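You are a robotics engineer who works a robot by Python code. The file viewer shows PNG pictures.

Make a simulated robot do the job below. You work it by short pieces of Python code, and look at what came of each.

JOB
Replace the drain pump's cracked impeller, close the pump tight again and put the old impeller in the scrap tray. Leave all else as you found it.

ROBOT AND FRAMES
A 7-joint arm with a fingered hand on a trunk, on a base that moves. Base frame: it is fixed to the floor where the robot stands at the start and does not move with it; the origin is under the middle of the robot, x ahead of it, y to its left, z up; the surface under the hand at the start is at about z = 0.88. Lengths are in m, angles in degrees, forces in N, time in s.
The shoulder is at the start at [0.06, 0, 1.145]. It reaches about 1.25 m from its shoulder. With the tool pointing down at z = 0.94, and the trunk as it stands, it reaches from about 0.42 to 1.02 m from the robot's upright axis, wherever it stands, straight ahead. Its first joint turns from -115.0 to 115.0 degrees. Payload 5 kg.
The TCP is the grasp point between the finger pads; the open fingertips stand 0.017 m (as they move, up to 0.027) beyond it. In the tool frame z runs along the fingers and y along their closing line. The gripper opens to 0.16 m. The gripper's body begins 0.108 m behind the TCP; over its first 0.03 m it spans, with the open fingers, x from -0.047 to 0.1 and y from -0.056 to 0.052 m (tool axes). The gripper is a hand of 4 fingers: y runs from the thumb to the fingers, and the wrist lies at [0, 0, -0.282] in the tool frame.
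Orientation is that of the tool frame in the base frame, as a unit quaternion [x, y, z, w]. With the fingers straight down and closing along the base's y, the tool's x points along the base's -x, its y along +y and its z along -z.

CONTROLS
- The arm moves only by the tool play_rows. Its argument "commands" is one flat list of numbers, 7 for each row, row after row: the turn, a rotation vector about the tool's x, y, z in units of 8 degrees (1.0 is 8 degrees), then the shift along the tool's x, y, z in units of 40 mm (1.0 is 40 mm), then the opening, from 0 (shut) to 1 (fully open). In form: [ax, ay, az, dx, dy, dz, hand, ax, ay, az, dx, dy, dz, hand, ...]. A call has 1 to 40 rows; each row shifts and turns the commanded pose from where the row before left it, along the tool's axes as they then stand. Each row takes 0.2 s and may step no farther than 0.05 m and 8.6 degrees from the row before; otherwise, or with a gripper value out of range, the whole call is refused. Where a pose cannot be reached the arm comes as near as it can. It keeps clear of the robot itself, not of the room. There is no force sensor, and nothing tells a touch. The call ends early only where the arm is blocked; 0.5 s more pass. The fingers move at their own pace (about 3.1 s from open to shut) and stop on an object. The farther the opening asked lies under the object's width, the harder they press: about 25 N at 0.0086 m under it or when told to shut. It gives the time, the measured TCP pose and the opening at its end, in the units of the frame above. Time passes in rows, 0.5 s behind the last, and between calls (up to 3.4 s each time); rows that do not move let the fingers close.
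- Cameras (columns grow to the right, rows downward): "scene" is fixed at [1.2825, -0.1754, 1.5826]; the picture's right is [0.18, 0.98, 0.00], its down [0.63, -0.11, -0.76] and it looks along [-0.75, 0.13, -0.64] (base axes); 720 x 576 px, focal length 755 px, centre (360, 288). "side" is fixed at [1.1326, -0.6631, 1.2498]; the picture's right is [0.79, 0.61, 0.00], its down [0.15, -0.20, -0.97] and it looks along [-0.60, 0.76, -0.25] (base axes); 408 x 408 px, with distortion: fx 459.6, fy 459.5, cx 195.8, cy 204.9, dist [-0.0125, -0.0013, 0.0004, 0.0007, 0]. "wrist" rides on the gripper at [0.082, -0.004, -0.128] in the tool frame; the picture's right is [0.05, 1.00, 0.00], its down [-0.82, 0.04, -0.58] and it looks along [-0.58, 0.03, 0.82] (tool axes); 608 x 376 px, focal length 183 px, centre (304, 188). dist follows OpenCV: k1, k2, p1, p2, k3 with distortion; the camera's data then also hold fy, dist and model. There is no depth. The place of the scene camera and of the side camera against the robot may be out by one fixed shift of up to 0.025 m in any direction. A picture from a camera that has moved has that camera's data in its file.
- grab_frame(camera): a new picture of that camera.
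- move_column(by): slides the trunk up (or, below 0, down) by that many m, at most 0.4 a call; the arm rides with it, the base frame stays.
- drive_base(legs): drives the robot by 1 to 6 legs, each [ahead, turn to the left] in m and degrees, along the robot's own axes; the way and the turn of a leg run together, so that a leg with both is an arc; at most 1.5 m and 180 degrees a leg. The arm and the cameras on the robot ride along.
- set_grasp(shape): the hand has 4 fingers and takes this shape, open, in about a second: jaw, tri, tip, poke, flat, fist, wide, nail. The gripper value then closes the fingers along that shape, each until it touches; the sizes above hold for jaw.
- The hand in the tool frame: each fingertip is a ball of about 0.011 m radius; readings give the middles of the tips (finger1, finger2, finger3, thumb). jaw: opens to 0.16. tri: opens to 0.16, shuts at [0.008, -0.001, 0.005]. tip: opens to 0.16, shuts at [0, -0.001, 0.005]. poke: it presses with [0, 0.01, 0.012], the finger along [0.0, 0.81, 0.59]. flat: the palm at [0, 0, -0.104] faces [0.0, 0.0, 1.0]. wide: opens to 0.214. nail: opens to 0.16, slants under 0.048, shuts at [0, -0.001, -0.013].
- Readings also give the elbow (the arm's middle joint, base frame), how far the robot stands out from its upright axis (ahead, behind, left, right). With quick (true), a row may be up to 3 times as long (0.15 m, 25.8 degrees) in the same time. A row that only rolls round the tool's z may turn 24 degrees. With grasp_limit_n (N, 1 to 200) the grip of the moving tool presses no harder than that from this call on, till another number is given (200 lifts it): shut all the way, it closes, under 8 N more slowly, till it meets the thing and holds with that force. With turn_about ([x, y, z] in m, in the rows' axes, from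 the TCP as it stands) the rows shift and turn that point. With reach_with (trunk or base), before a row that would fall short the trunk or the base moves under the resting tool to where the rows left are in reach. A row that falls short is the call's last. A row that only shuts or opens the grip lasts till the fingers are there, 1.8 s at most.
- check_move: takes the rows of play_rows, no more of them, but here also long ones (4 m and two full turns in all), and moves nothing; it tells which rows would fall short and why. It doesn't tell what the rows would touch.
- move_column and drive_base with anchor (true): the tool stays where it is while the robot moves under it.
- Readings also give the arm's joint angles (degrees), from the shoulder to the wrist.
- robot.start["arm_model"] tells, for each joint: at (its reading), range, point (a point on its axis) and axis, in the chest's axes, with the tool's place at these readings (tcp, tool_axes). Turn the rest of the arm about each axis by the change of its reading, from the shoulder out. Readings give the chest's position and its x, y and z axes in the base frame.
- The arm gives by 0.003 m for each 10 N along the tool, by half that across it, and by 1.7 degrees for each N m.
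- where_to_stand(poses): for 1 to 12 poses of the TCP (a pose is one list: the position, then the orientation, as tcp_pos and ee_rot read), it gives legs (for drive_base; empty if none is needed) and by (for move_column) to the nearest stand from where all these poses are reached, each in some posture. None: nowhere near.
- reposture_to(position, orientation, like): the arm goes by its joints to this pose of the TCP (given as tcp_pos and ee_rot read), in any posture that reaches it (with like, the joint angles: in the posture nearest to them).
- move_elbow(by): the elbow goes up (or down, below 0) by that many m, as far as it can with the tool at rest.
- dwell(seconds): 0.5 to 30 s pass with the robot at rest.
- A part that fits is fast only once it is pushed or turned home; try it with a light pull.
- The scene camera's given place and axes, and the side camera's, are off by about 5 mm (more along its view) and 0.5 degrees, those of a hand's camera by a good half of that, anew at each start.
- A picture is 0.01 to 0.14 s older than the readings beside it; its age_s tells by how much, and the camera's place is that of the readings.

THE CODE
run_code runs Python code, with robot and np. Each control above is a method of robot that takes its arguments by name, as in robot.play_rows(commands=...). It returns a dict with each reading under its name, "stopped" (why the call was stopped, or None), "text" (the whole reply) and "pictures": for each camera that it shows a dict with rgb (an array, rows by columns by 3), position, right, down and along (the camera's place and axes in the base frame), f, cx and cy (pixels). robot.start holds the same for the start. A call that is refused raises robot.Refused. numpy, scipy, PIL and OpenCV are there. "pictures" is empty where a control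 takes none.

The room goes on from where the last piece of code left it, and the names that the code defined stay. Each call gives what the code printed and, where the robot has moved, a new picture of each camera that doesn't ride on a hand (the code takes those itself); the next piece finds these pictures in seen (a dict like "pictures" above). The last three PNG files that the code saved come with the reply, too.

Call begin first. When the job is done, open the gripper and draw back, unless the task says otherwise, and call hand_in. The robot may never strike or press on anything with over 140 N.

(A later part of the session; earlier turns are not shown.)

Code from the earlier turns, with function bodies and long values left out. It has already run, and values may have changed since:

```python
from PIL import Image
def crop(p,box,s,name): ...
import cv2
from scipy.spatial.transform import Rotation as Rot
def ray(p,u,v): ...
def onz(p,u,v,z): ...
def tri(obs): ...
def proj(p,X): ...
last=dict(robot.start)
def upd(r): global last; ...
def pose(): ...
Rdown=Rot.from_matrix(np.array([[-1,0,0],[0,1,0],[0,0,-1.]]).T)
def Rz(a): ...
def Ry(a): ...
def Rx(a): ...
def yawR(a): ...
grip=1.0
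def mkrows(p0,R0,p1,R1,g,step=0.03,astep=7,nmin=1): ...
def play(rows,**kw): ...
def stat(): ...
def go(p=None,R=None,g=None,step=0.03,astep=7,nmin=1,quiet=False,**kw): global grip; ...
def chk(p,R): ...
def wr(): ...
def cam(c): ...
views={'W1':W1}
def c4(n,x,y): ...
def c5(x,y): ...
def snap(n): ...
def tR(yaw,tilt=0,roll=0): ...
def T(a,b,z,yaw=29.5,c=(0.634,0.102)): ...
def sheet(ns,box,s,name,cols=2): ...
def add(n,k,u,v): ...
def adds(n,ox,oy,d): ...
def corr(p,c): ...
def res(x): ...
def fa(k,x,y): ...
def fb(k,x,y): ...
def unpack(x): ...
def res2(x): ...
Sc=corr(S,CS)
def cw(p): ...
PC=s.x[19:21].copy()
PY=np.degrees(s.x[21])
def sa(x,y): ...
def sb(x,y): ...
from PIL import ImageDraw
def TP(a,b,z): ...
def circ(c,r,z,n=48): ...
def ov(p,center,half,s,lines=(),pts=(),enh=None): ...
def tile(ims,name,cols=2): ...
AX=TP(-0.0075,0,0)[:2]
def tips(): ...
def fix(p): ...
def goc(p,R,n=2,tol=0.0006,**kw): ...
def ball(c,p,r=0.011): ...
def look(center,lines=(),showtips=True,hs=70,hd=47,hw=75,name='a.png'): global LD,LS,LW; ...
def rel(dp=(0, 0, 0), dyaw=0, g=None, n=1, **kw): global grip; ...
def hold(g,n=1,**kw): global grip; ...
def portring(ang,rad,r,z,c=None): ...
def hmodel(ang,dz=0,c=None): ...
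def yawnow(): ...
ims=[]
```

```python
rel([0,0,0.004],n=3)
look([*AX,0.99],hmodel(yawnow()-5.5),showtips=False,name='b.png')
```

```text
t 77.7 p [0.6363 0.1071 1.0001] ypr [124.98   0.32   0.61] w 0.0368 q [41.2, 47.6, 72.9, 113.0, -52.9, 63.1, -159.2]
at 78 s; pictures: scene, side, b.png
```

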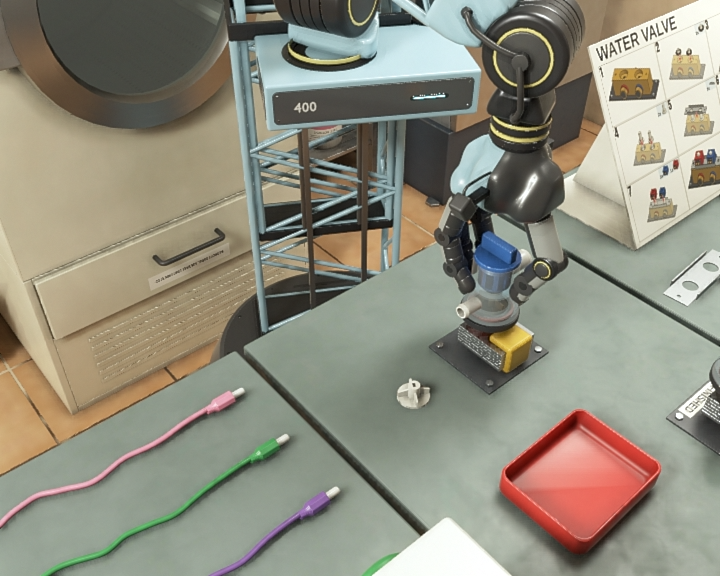

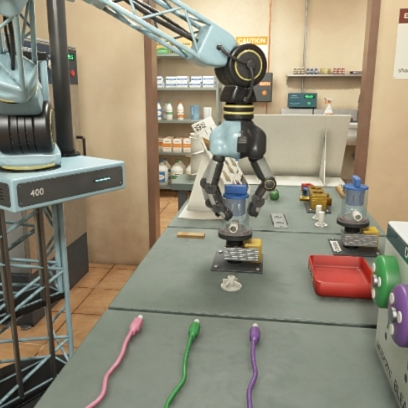

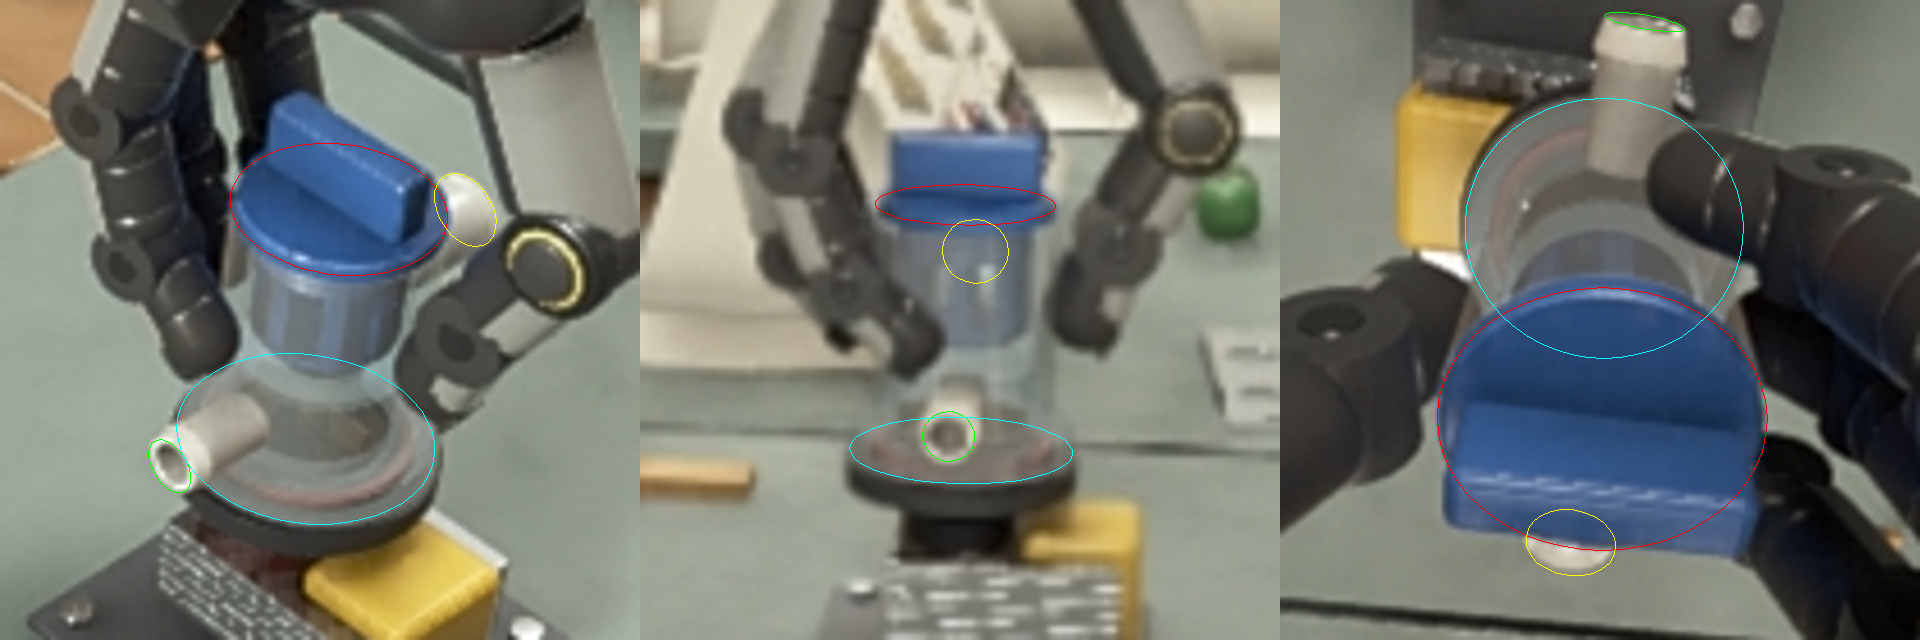

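```python
rel([0,0,-0.002])
ims=[]
for i in range(3):
    r=rel(dyaw=4,n=3); print(last['fingertips'])
    w=wr(); ims.append(ov(w,(304,130),(75,90),3))
    if pose()[0][2]>1.002: break
print(r['text'])
tile(ims,'a.png',4)
look([*AX,0.99],hmodel(yawnow()-5.5),showtips=False,name='b.png')
```

```text
t 78.1 p [0.6362 0.107  0.9999] ypr [124.98   0.32   0.61] w 0.0368 q [41.2, 47.6, 72.9, 113.0, -53.0, 63.0, -159.2]
t 79.0 p [0.6362 0.1071 0.9999] ypr [128.92   0.35   0.47] w 0.037 q [41.4, 48.2, 73.5, 113.1, -53.7, 63.4, -162.6]
[[0.03, 0.0161, 0.006], [-0.0004, 0.0356, 0.0056], [-0.0302, 0.0171, 0.0065], [0.0003, -0.0372, 0.0043]]
t 79.9 p [0.6362 0.1071 1.    ] ypr [132.87   0.54   0.39] w 0.037 q [41.7, 48.7, 74.1, 113.3, -54.4, 63.8, -166.0]
[[0.03, 0.0161, 0.006], [-0.0004, 0.0356, 0.0056], [-0.0302, 0.0171, 0.0065], [0.0003, -0.0372, 0.0043]]
t 80.7 p [0.6362 0.1071 1.0001] ypr [136.68   0.32   0.49] w 0.0369 q [41.9, 49.3, 74.7, 113.1, -54.8, 64.4, -169.7]
[[0.03, 0.0161, 0.006], [-0.0004, 0.0356, 0.0056], [-0.0302, 0.0171, 0.0065], [0.0003, -0.0372, 0.0043]]
time_s: 80.7
tcp_pos: [0.6362, 0.1071, 1.0001]
ee_rot: [0.929, -0.369, 0.001, 0.005]
width: 0.0369
shape: jaw
fingertips: [[0.03, 0.0161, 0.006], [-0.0004, 0.0356, 0.0056], [-0.0302, 0.0171, 0.0065], [0.0003, -0.0372, 0.0043]]
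joint angles: [41.9, 49.3, 74.7, 113.1, -54.8, 64.4, -169.7]
elbow: [0.3762, -0.2269, 1.4631]
joints allow a turn about the tool's z of: [360.0, -10.0]
trunk travel left (down, up): [-0.5, 0.49]
robot x, y, heading: [0.001, 0.0001, -0.2]
stands out: [0.724, 0.31, 0.35, 0.35]
chest position: [0.0014, -0.0004, 1.1456]
chest axes: [[1.0, 0.0, -0.0006], [0.0, 1.0, -0.0001], [0.0006, 0.0001, 1.0]]
at 81 s; pictures: scene, side, a.png, b.png
```

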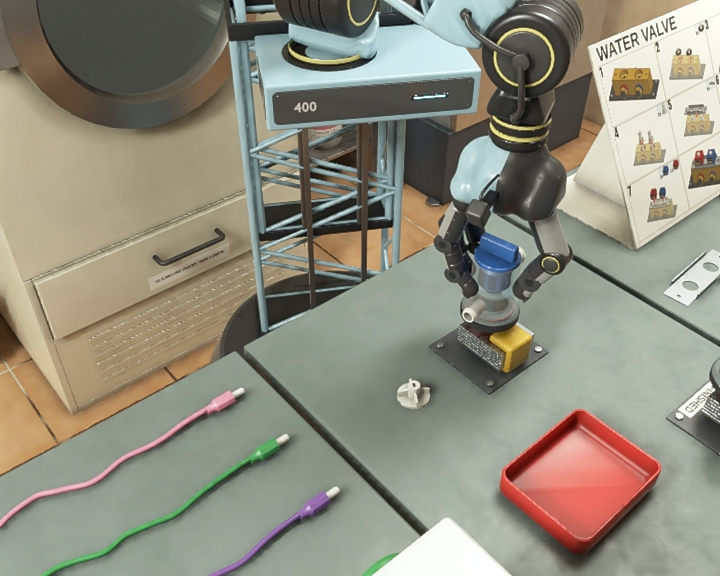

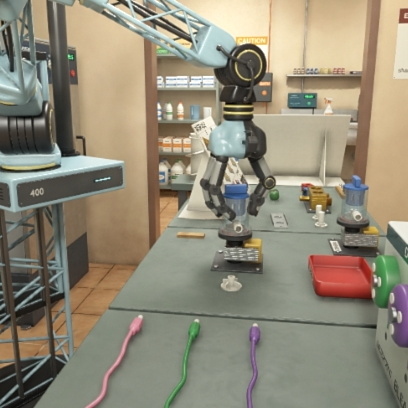

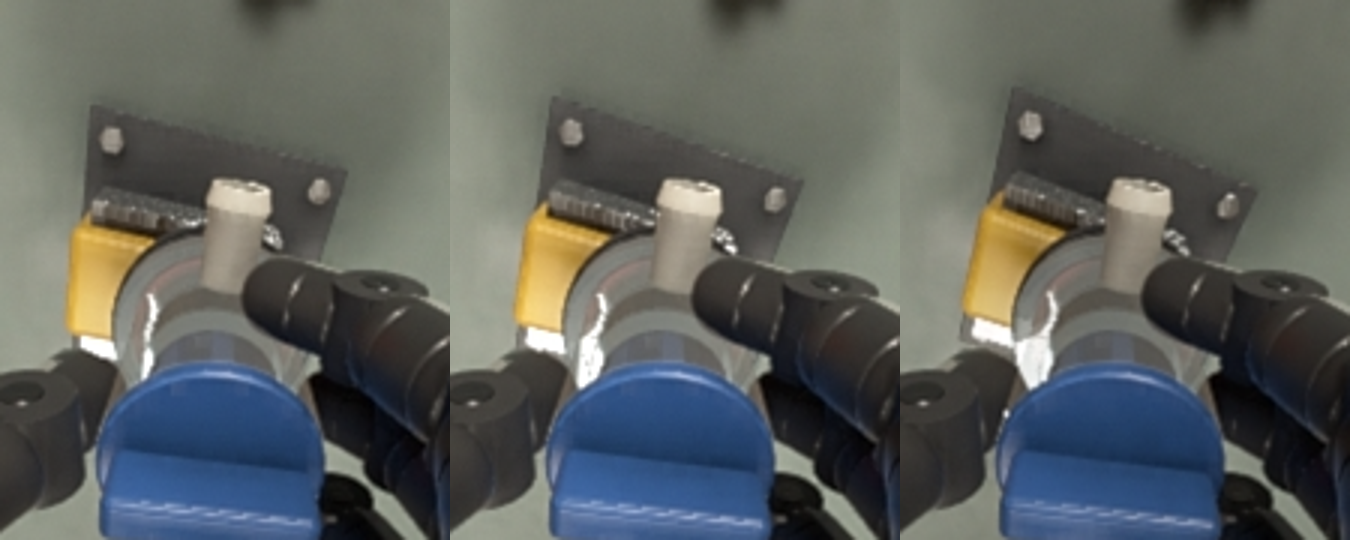

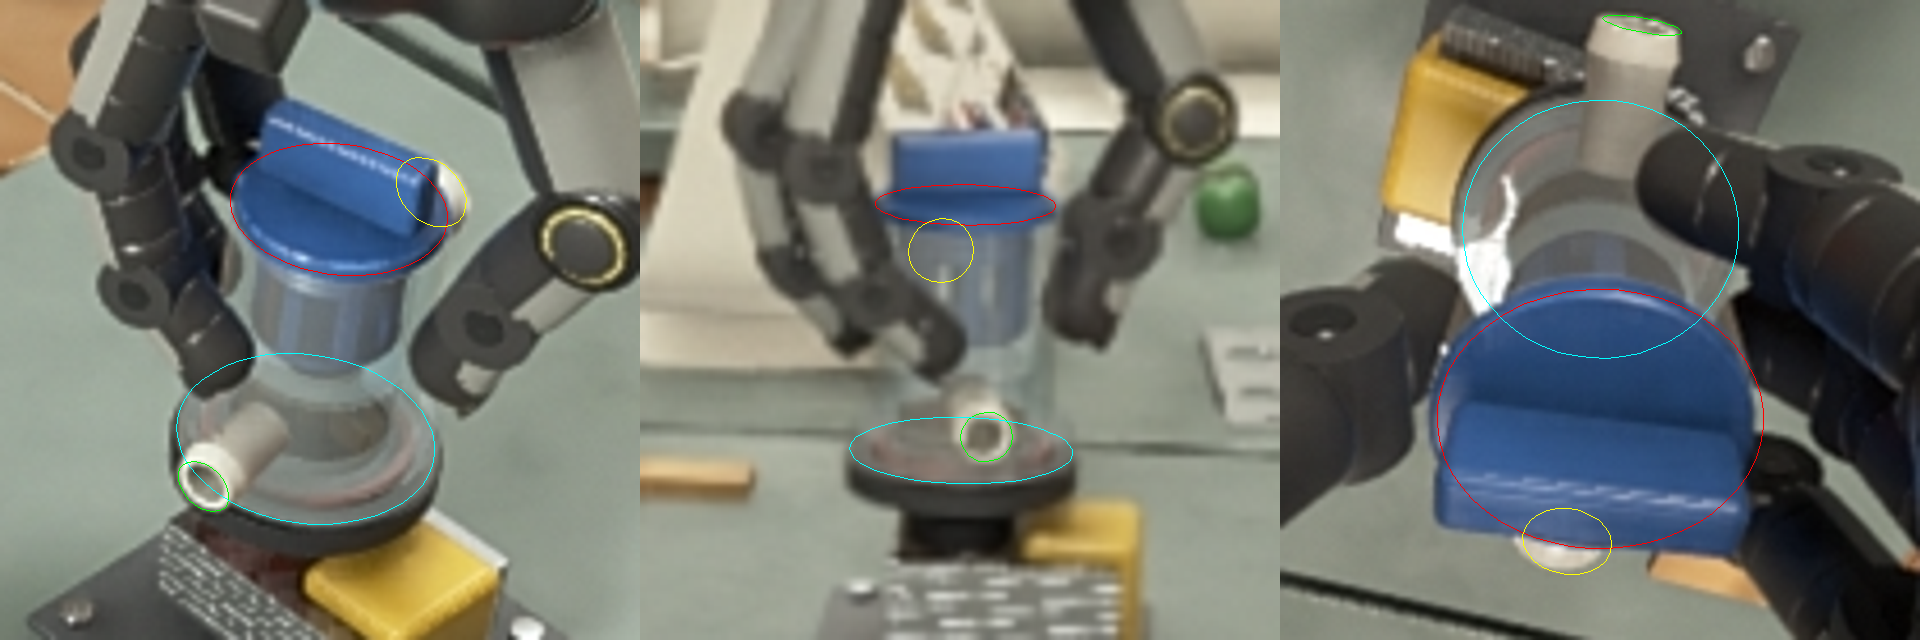

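```python
rel([0,0,-0.003])
hold(0.9,2)
# commanded-pose tracker
CP,CR=pose(); NK=1
def cplay(rows,free=False,**kw):
    global CP,CR,NK
    r=play(rows,**kw)
    for row in rows:
        CP=CP+CR.apply(np.array(row[3:6])*0.04); CR=CR*Rot.from_rotvec(np.radians(np.array(row[:3])*8))
    p,R=pose()
    if r['stopped']: print('tracker reset'); CP,CR=p,R; NK=1
    elif free:
        NK=min(NK+1,8); e=p-CP; CP=CP+e/NK; CR=Rot.from_rotvec((R*CR.inv()).as_rotvec()/NK)*CR
    return r
def cstat():
    p,R=pose(); e=(R*Rdown.inv()).as_euler('ZYX',degrees=True)
    print('t',last['time_s'],'p',p,'ypr',e.round(2),'| err mm',((p-CP)*1000).round(1),'deg',np.degrees((R*CR.inv()).as_rotvec()).round(2),'w',last['width'],'q7',last['joint angles'][6])
def mv(p=None,R=None,g=None,step=0.03,astep=7,n=1,free=True,quiet=False,**kw):
    global grip
    if g is not None: grip=g
    p=CP if p is None else np.array(p,float); R=CR if R is None else R
    r=cplay(mkrows(CP,CR,p,R,grip,step,astep,n),free,**kw)
    if not quiet: cstat()
    return r
mv([*AX,1.0],yawR(60))
mv([*AX,1.0],yawR(-10))
mv([*AX,0.9995],yawR(-46))
look([*AX,0.99],hmodel(131.2),showtips=True,name='b.png')
```

```text
t 81.0 p [0.6363 0.1071 0.9998] ypr [136.68   0.32   0.49] w 0.0369 q [41.8, 49.4, 74.6, 113.1, -54.9, 64.4, -169.6]
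t 84.1 p [0.6347 0.1088 0.9995] ypr [136.67   0.28   0.38] w 0.1445 q [41.9, 49.4, 74.7, 113.2, -54.8, 64.3, -169.6]
[[0.0294, 0.0829, 0.006], [0.0, 0.0828, 0.0059], [-0.0304, 0.0825, 0.0059], [-0.0004, -0.0858, 0.0031]]
t 86.8 p [0.6355 0.1068 0.9971] ypr [60.    0.2   0.11] | err mm [ 0.2 -0.4 -1.5] deg [-0.06  0.1   0.  ] w 0.1438 q7 -103.8
t 89.5 p [0.6347 0.1066 1.0007] ypr [-9.76 -0.22  0.13] | err mm [-0.2 -0.7  0.5] deg [ 0.06 -0.16  0.16] w 0.1438 q7 -45.2
t 91.0 p [0.6351 0.1072 0.9992] ypr [-45.8   -0.21   0.09] | err mm [ 0.  -0.4 -0.2] deg [-0.07 -0.16  0.15] w 0.1438 q7 -13.7
at 91 s; pictures: scene, side, b.png
```

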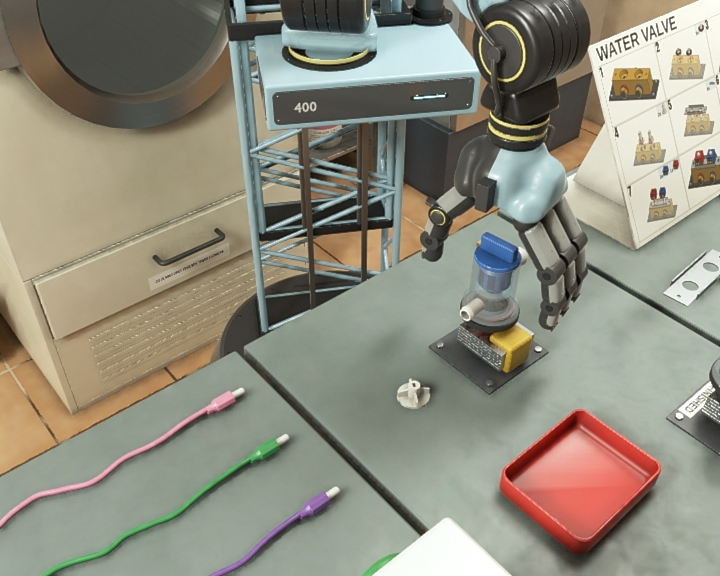

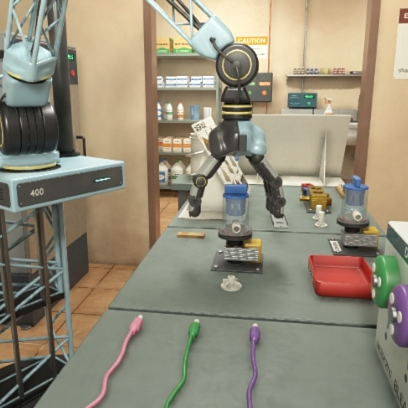

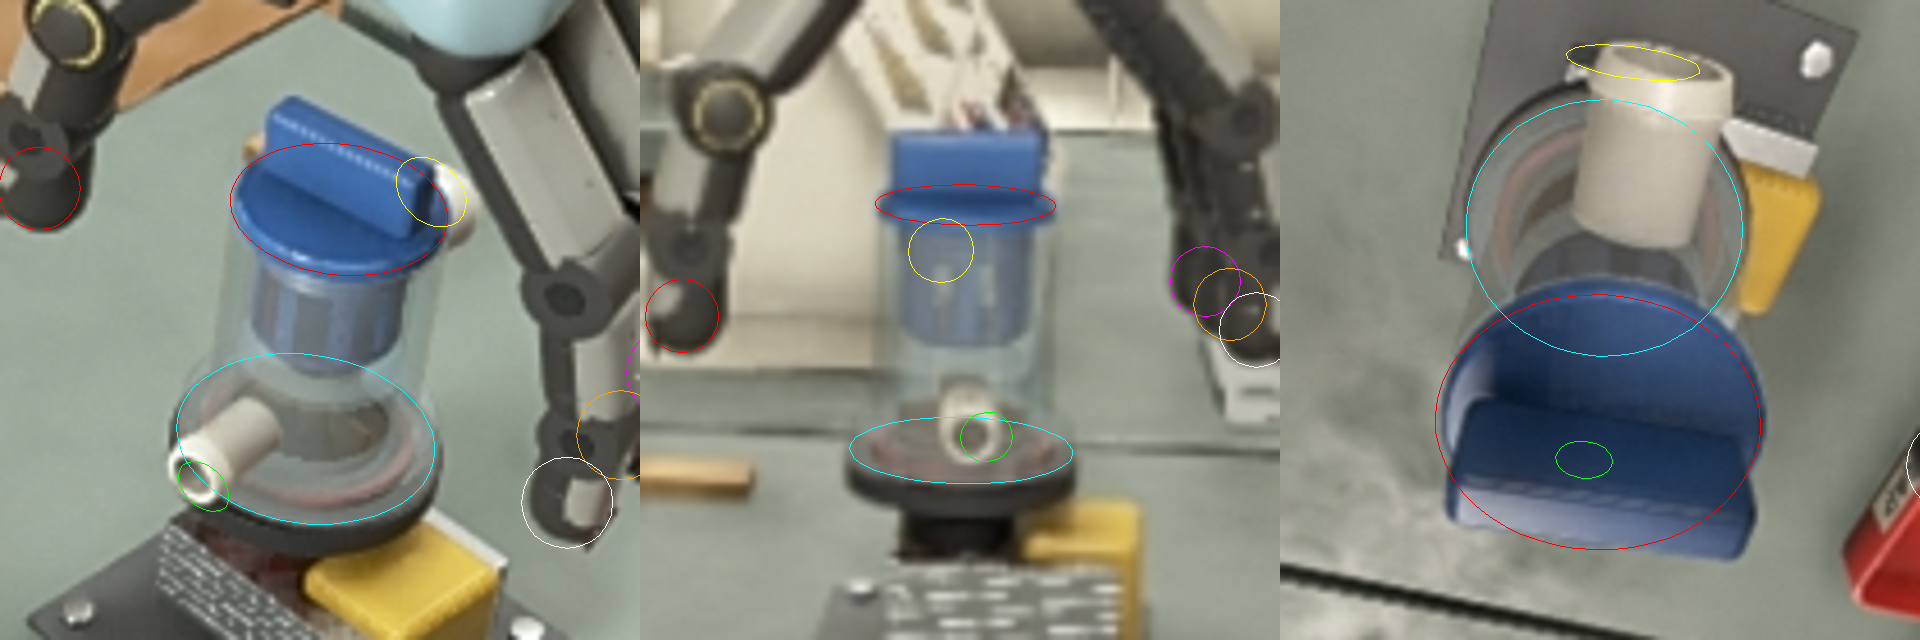

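```python
mv([*AX,0.9985],yawR(-57.5))
hold(0.42); hold(0.0,3); robot.dwell(seconds=1); hold(0.0,1)
mv(CP+[0,0,0.003],free=False)
ims=[]
for i in range(6):
    mv(CP+[0,0,0.0001],Rz(12)*CR,astep=2.5,free=False)
    w=wr(); ims.append(ov(w,(304,130),(75,90),3))
    if abs(pose()[0][2]-CP[2])<0.0004: break
tile(ims,'a.png',3)
look([*AX,0.99],hmodel(yawnow()+184),showtips=False,name='b.png')
```

```text
t 91.7 p [0.6354 0.1073 0.9979] ypr [-57.64   0.07   0.36] | err mm [ 0.3 -0.3 -0.5] deg [ 0.2  -0.21 -0.11] w 0.1438 q7 -4.2
t 94.1 p [0.6353 0.1074 0.9979] ypr [-57.49   0.22   0.4 ] w 0.0667 q [16.7, 26.7, 33.6, 113.5, -20.1, 45.2, -4.3]
[[0.0294, 0.0439, 0.0075], [-0.0001, 0.0439, 0.0058], [-0.0309, 0.0436, 0.006], [-0.0004, -0.0468, 0.0039]]
t 95.8 p [0.6354 0.1076 0.998 ] ypr [-57.49   0.22   0.4 ] w 0.0415 q [16.7, 26.7, 33.6, 113.5, -20.1, 45.2, -4.3]
[[0.0308, 0.0201, 0.0074], [-0.0002, 0.0375, 0.007], [-0.0297, 0.0221, 0.0057], [0.0004, -0.039, 0.0036]]
t 97.5 p [0.6358 0.1083 0.9975] ypr [-57.49   0.22   0.4 ] w 0.0394 q [16.7, 26.7, 33.5, 113.6, -20.1, 45.1, -4.2]
[[0.0302, 0.0183, 0.0061], [0.0, 0.0363, 0.0054], [-0.0306, 0.0204, 0.0058], [0.0003, -0.0351, 0.0047]]
t 98.0 p [0.6359 0.1083 0.9979] ypr [-57.49   0.22   0.4 ] | err mm [ 0.8  0.7 -3.5] deg [ 0.35 -0.17  0.04] w 0.0392 q7 -4.3
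t 99.2 p [0.6358 0.1091 0.9995] ypr [-45.79   0.07   0.47] | err mm [ 0.7  1.5 -2. ] deg [ 0.32 -0.24 -0.27] w 0.0386 q7 -14.5
t 100.4 p [0.6359 0.1091 0.9998] ypr [-33.72  -0.01   0.36] | err mm [ 0.8  1.5 -1.8] deg [ 0.23 -0.18 -0.19] w 0.0385 q7 -24.9
t 101.6 p [0.636  0.1071 1.    ] ypr [-21.56   0.27   0.18] | err mm [ 0.9 -0.5 -1.7] deg [ 0.2   0.2  -0.03] w 0.0383 q7 -35.4
t 103.0 p [0.636  0.1069 1.0002] ypr [-9.4   0.03  0.34] | err mm [ 0.9 -0.7 -1.6] deg [ 0.27 -0.03  0.12] w 0.0383 q7 -46.0
t 104.2 p [0.6361 0.1068 1.0004] ypr [2.64 0.22 0.35] | err mm [ 1.  -0.8 -1.5] deg [0.27 0.22 0.16] w 0.0383 q7 -56.3
t 105.5 p [0.6355 0.1066 1.    ] ypr [14.48 -0.06  0.45] | err mm [ 0.4 -1.  -2. ] deg [0.39 0.03 0.01] w 0.0382 q7 -65.8
at 106 s; pictures: scene, side, a.png, b.png
```

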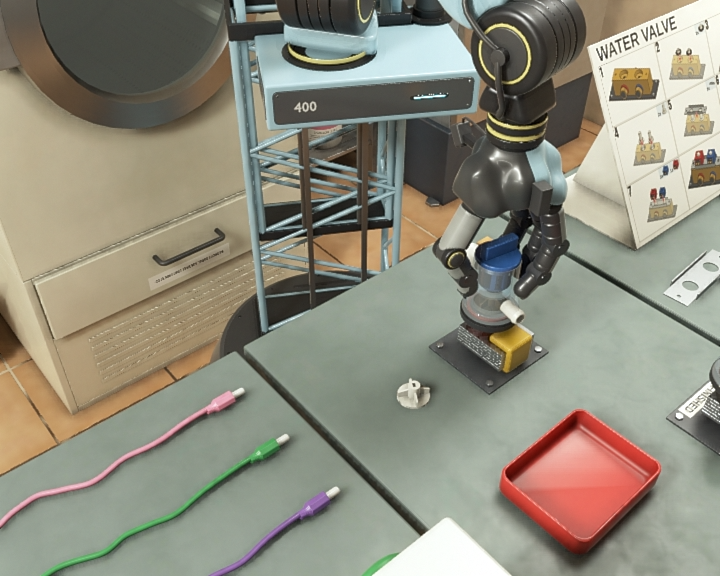

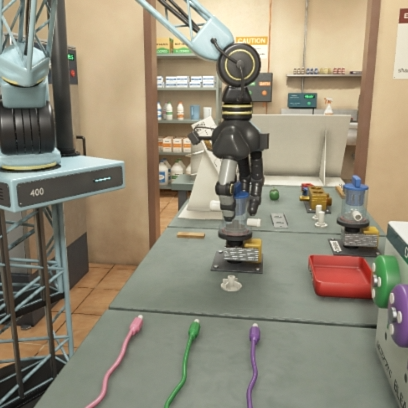

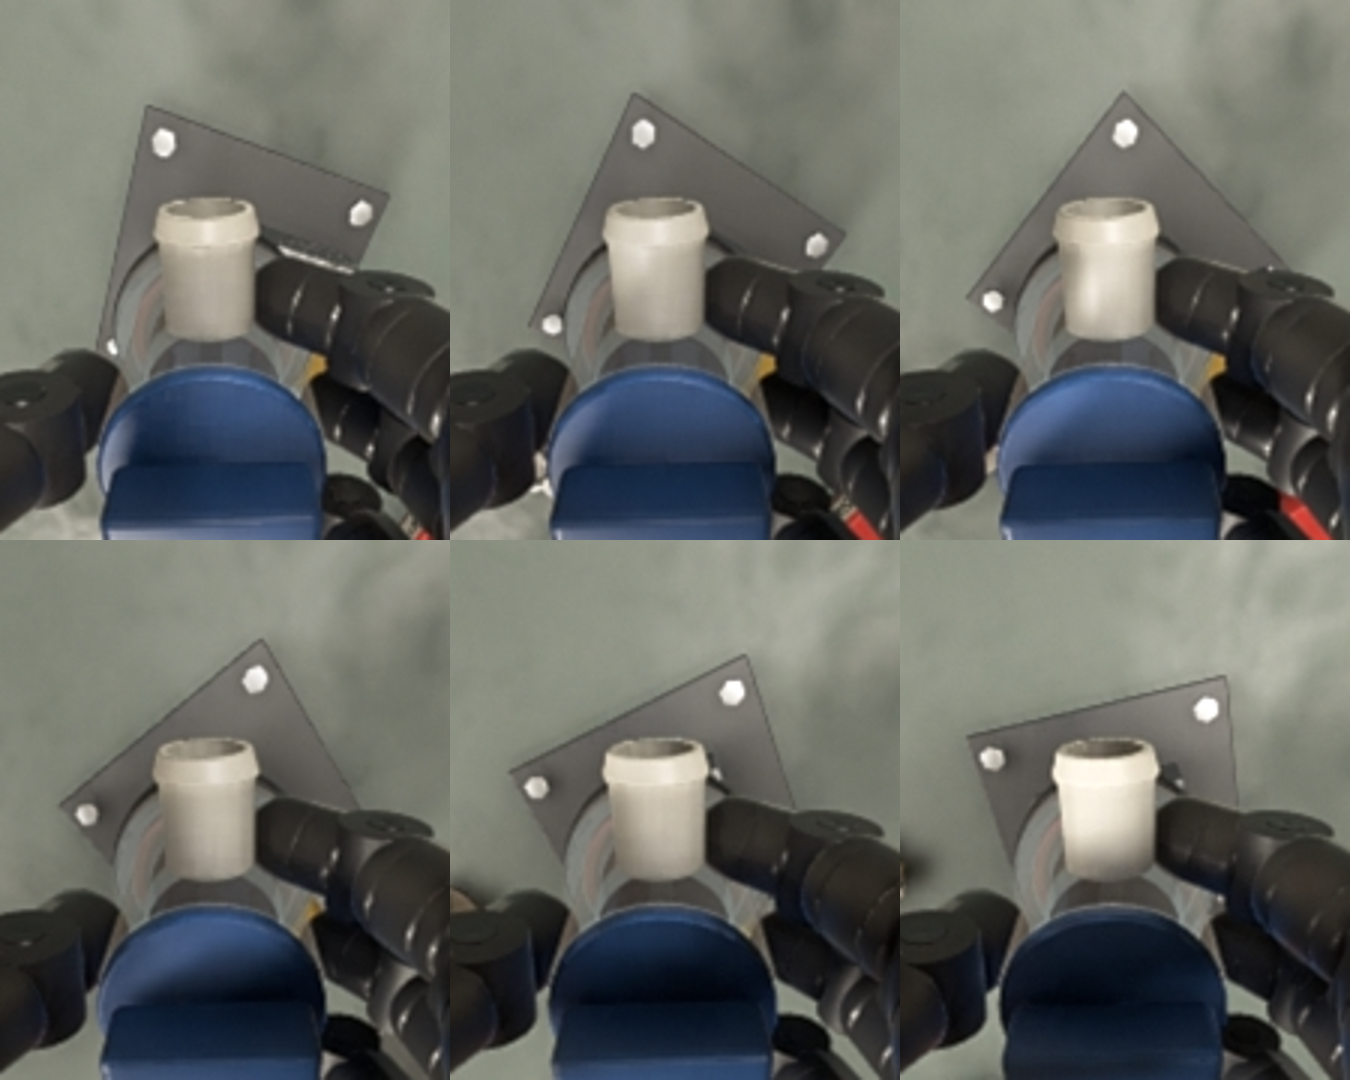

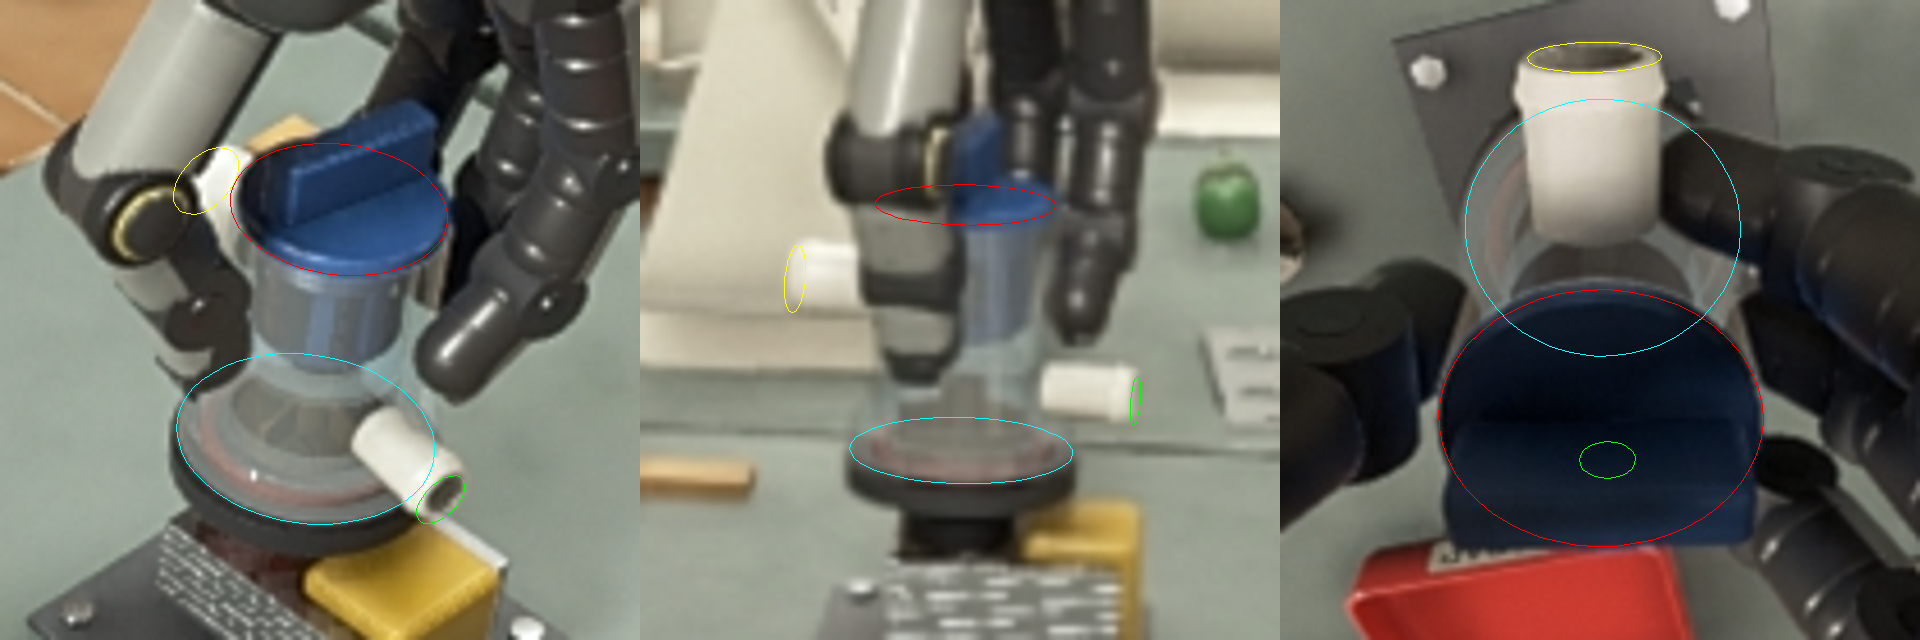

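```python
mv(CP+[0,0,0.0015],free=False)
ims=[]
for i in range(8):
    mv(CP+[0,0,0.00013],Rz(12)*CR,astep=2.5,free=False)
    w=wr(); ims.append(ov(w,(304,130),(75,90),3))
    if abs(pose()[0][2]-CP[2])<0.001: break
tile(ims,'a.png',4)
look([*AX,0.99],hmodel(yawnow()+184),showtips=False,name='b.png')
```

```text
t 105.9 p [0.6355 0.1065 1.0002] ypr [14.48  0.06  0.47] | err mm [ 0.4 -1.1 -3.3] deg [0.37 0.14 0.01] w 0.0382 q7 -65.9
t 107.4 p [0.6362 0.1082 1.0046] ypr [26.6  -0.14  0.09] | err mm [1.1 0.6 1. ] deg [ 0.08 -0.13  0.13] w 0.0382 q7 -76.1
at 107 s; pictures: scene, side, a.png, b.png
```

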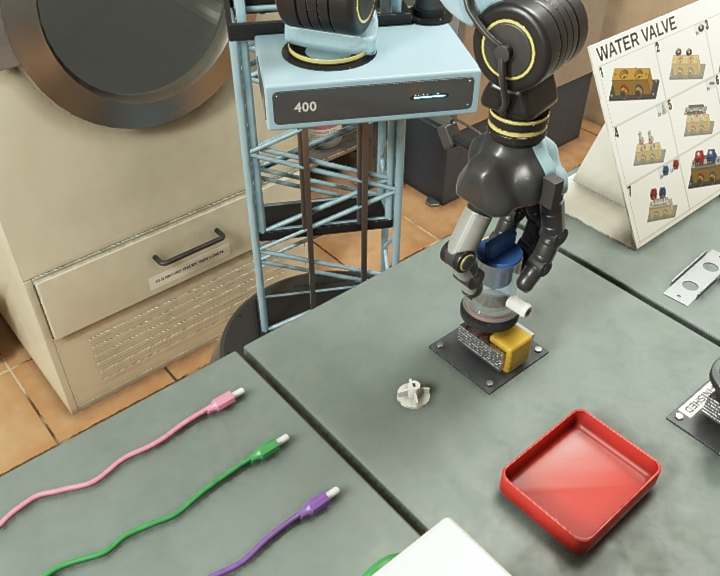

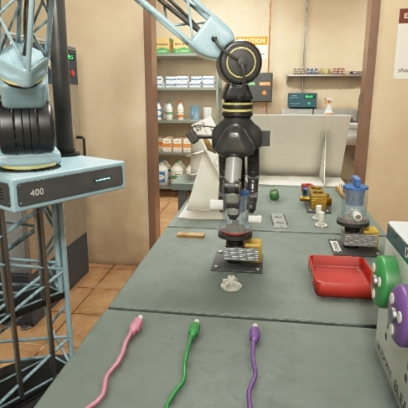

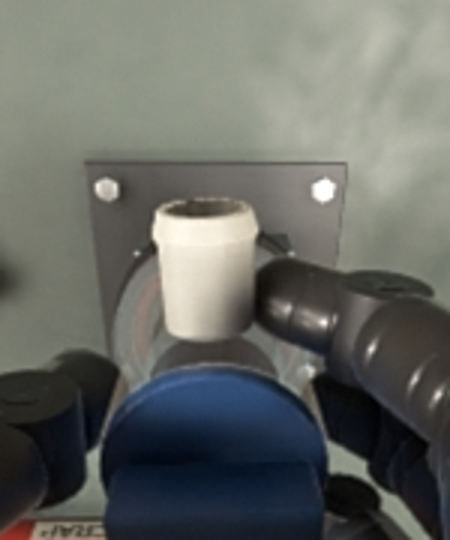

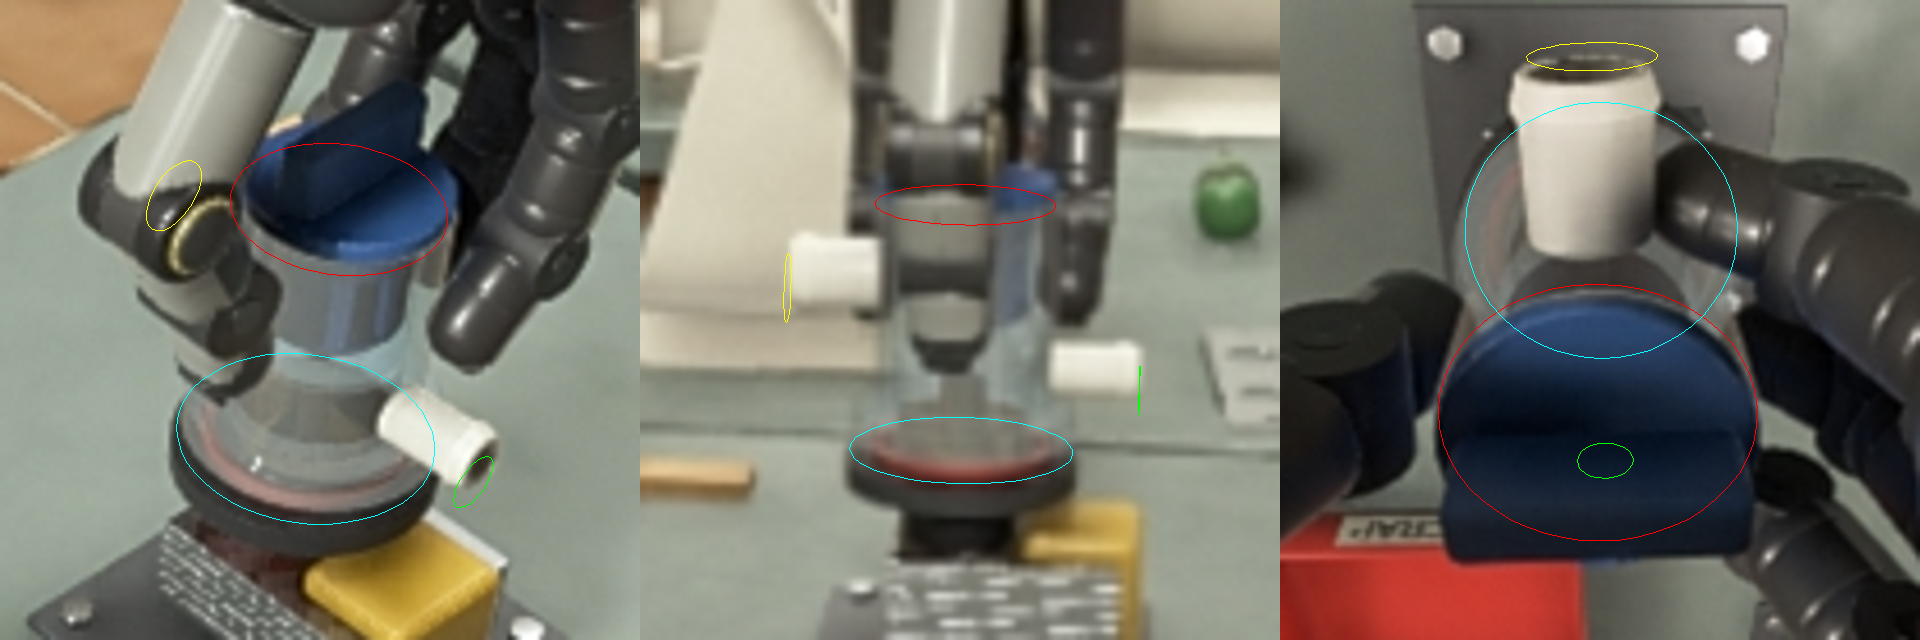

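```python
FREE_CP,FREE_CR=CP.copy(),CR
mv(CP+[0,0,0.012],step=0.003)
mv(CP+[0,0,0.045],step=0.008)
look([*AX,0.99],[],showtips=False,name='b.png')
def rect(p,z,a0,a1,b0,b1,res,yaw=None,c=None):
    # top view: up = +a (table ahead), left = +b
    yaw=PY if yaw is None else yaw; c=PC if c is None else c
    a=np.arange(a1,a0,-res)-res/2;b=np.arange(b1,b0,-res)-res/2
    B,A=np.meshgrid(b,a);v=Rz(yaw).apply(np.stack([A.ravel(),B.ravel(),0*A.ravel()],1))+[c[0],c[1],z]
    uv=(proj(p,v)-0.5).reshape(*A.shape,2).astype('float32')
    return Image.fromarray(cv2.remap(p['rgb'],uv[...,0],uv[...,1],cv2.INTER_CUBIC))
ims=[]
for p in (Sc,cw(views['W2'])):
    im=rect(p,0.88,-0.25,0.35,-0.3,0.3,0.0008);d=ImageDraw.Draw(im)
    for k in range(7):
        d.line([(k*125,0),(k*125,750)],fill='yellow');d.line([(0,k*125+62),(750,k*125+62)],fill='yellow')
        d.text((k*125+2,2),'%.1f'%(0.3-0.1*k));d.text((2,k*125+64),'%.1f'%(0.3-0.1*k))
    ims.append(im)
tile(ims,'a.png')
```

```text
t 108.7 p [0.6351 0.1082 1.0165] ypr [26.49 -0.03  0.11] | err mm [-0.   0.5  0.7] deg [ 0.04 -0.01  0.01] w 0.038 q7 -76.9
t 110.4 p [0.6345 0.1081 1.0621] ypr [26.49 -0.03  0.11] | err mm [-0.5  0.3  1.2] deg [ 0.04 -0.01  0.01] w 0.038 q7 -79.9
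at 110 s; pictures: scene, side, b.png, a.png
```

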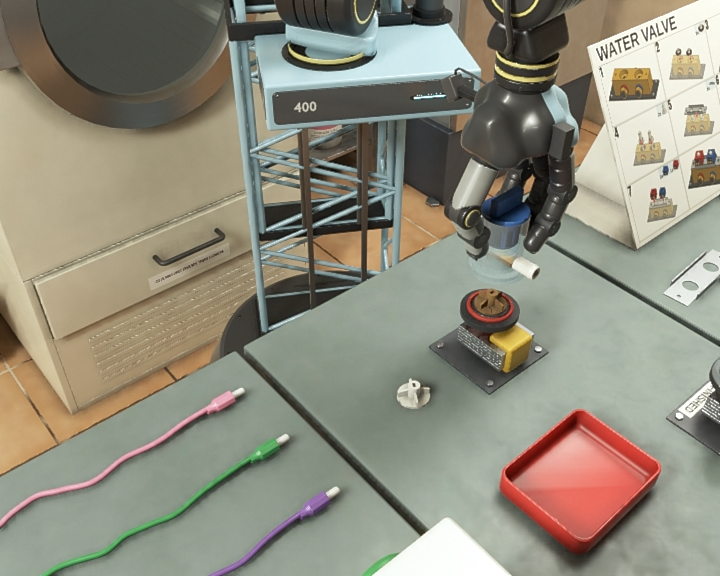

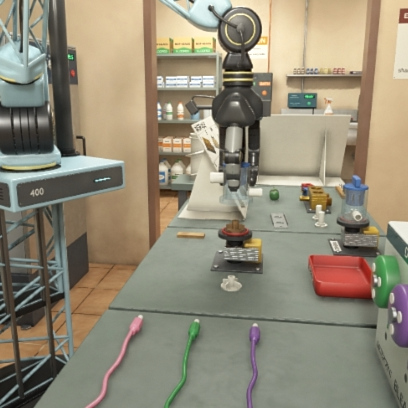

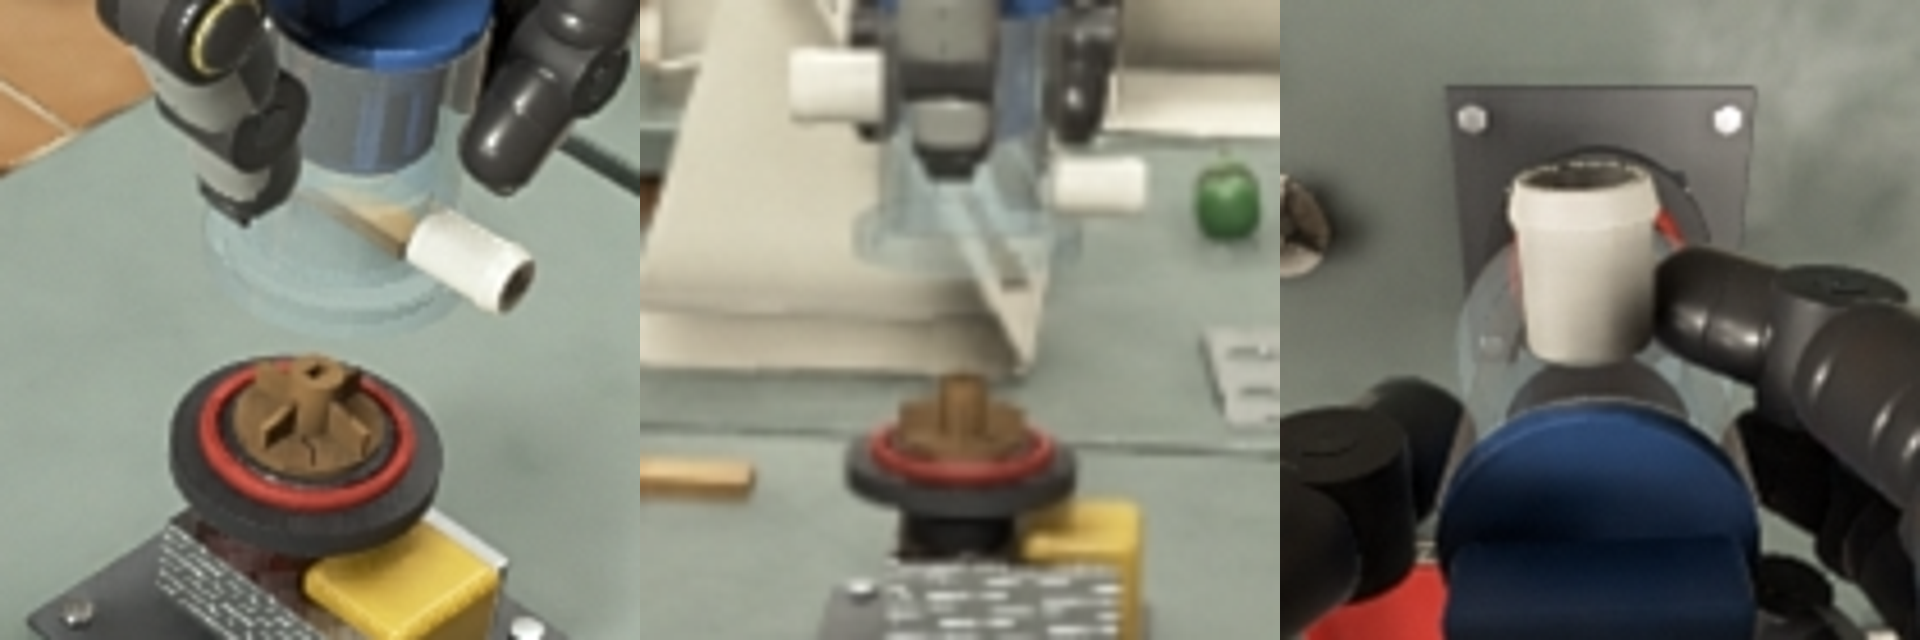

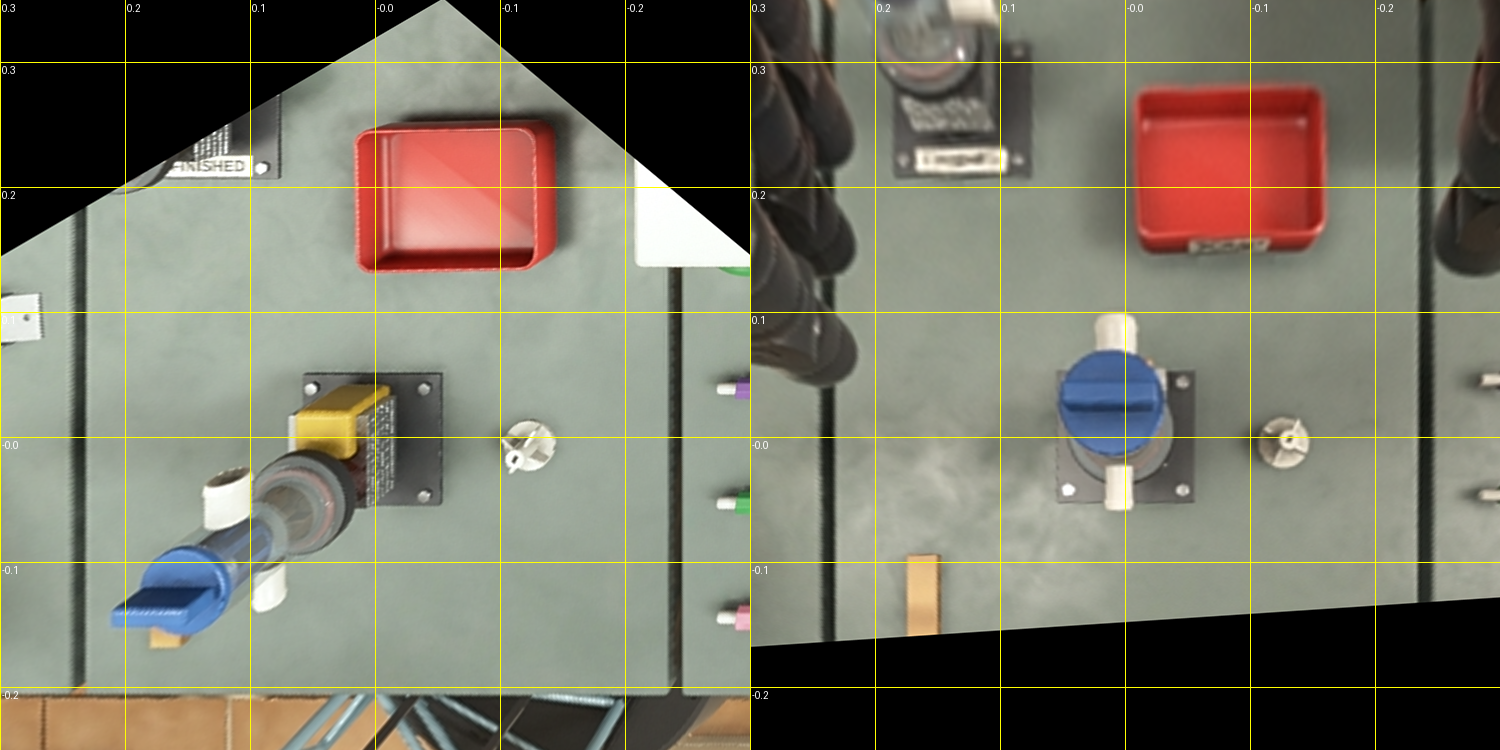

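```python
HP=TP(0.10,0.15,0)[:2]
mv([*HP,1.06],step=0.02)
mv([*HP,0.945],step=0.015)
mv([*HP,0.933],step=0.004)
for i in range(7):
    z0=pose()[0][2]
    mv(CP-[0,0,0.0015],free=False,n=2)
    if z0-pose()[0][2]<0.0005 and pose()[0][2]-CP[2]>0.0012: break
look([*HP,0.93],[circ(HP,0.034,0.8795)],showtips=False,name='b.png')
```

```text
t 113.3 p [0.6528 0.2921 1.0603] ypr [26.49 -0.03  0.11] | err mm [-1.4  0.8  0.3] deg [ 0.03 -0.01  0.01] w 0.038 q7 -63.5
t 115.3 p [0.6529 0.291  0.9436] ypr [26.49 -0.03  0.11] | err mm [-1.3 -0.2 -1.2] deg [ 0.03 -0.01  0.01] w 0.038 q7 -58.9
t 116.3 p [0.6543 0.2921 0.934 ] ypr [26.49 -0.03  0.11] | err mm [-0.   0.8  0.9] deg [ 0.03 -0.01  0.01] w 0.038 q7 -58.5
t 117.1 p [0.6538 0.2924 0.9319] ypr [26.49 -0.03  0.11] | err mm [-0.5  1.1  0.3] deg [ 0.03 -0.01  0.01] w 0.038 q7 -58.4
t 117.8 p [0.6533 0.2916 0.9304] ypr [26.49 -0.03  0.11] | err mm [-1.   0.3  0.3] deg [ 0.03 -0.01  0.01] w 0.038 q7 -58.4
t 118.3 p [0.6546 0.2925 0.9304] ypr [26.49 -0.03  0.11] | err mm [0.3 1.2 1.8] deg [ 0.03 -0.01  0.01] w 0.038 q7 -58.4
at 118 s; pictures: scene, side, b.png
```

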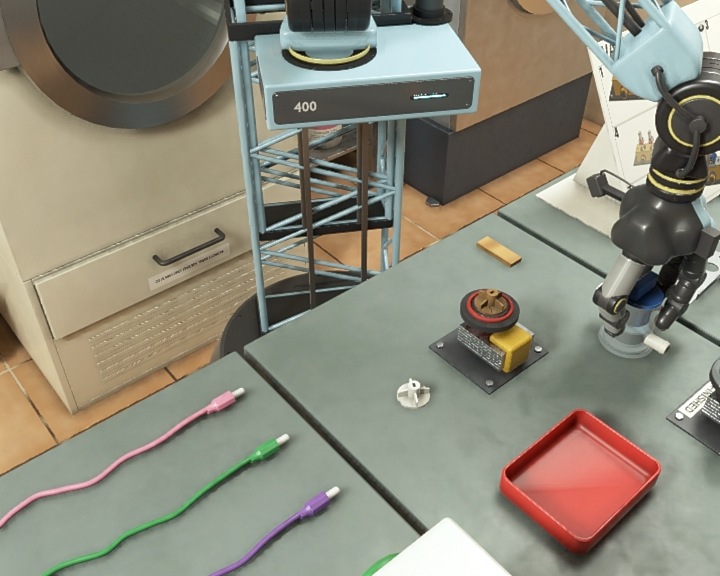

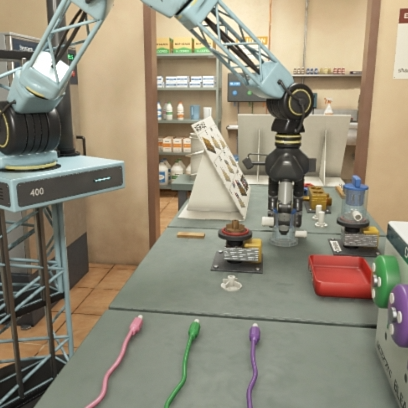

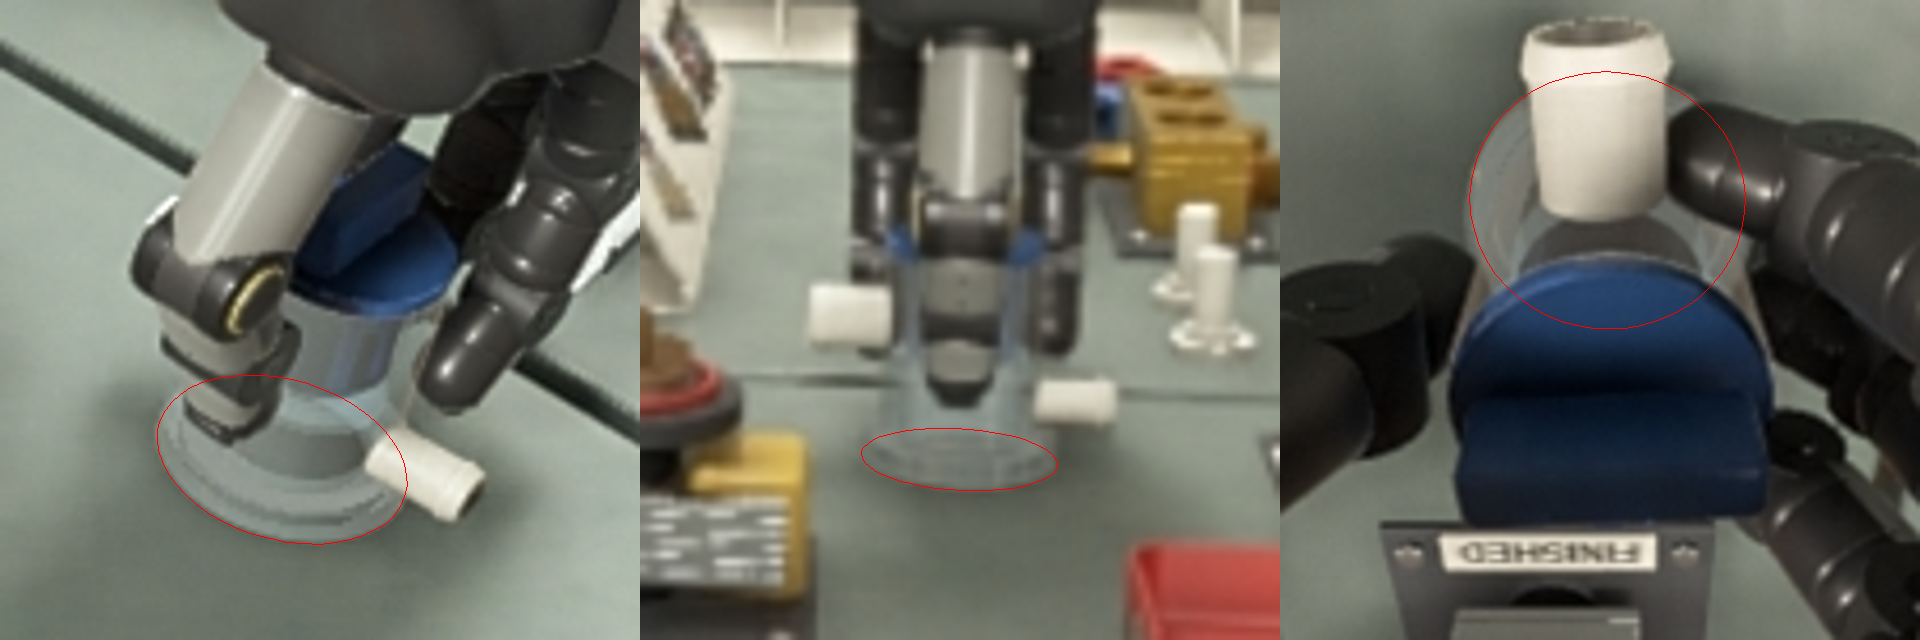

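```python
for i in range(3):
    z0=pose()[0][2]
    mv(CP-[0,0,0.001],free=False,n=2)
    if pose()[0][2]-CP[2]>0.003: break
print(CP)
```

```text
t 118.9 p [0.6549 0.2926 0.9299] ypr [26.49 -0.05  0.22] | err mm [0.6 1.3 2.3] deg [0.14 0.02 0.01] w 0.0379 q7 -58.4
t 119.4 p [0.655  0.2926 0.9289] ypr [26.49 -0.19  0.31] | err mm [0.7 1.3 2.3] deg [ 0.28 -0.07  0.01] w 0.0379 q7 -58.4
t 120.1 p [0.655  0.2927 0.9287] ypr [26.49 -0.16  0.2 ] | err mm [0.7 1.4 3.1] deg [ 0.16 -0.09  0.01] w 0.0383 q7 -58.3
[0.6543 0.2913 0.9256]
at 120 s; pictures: scene, side
```

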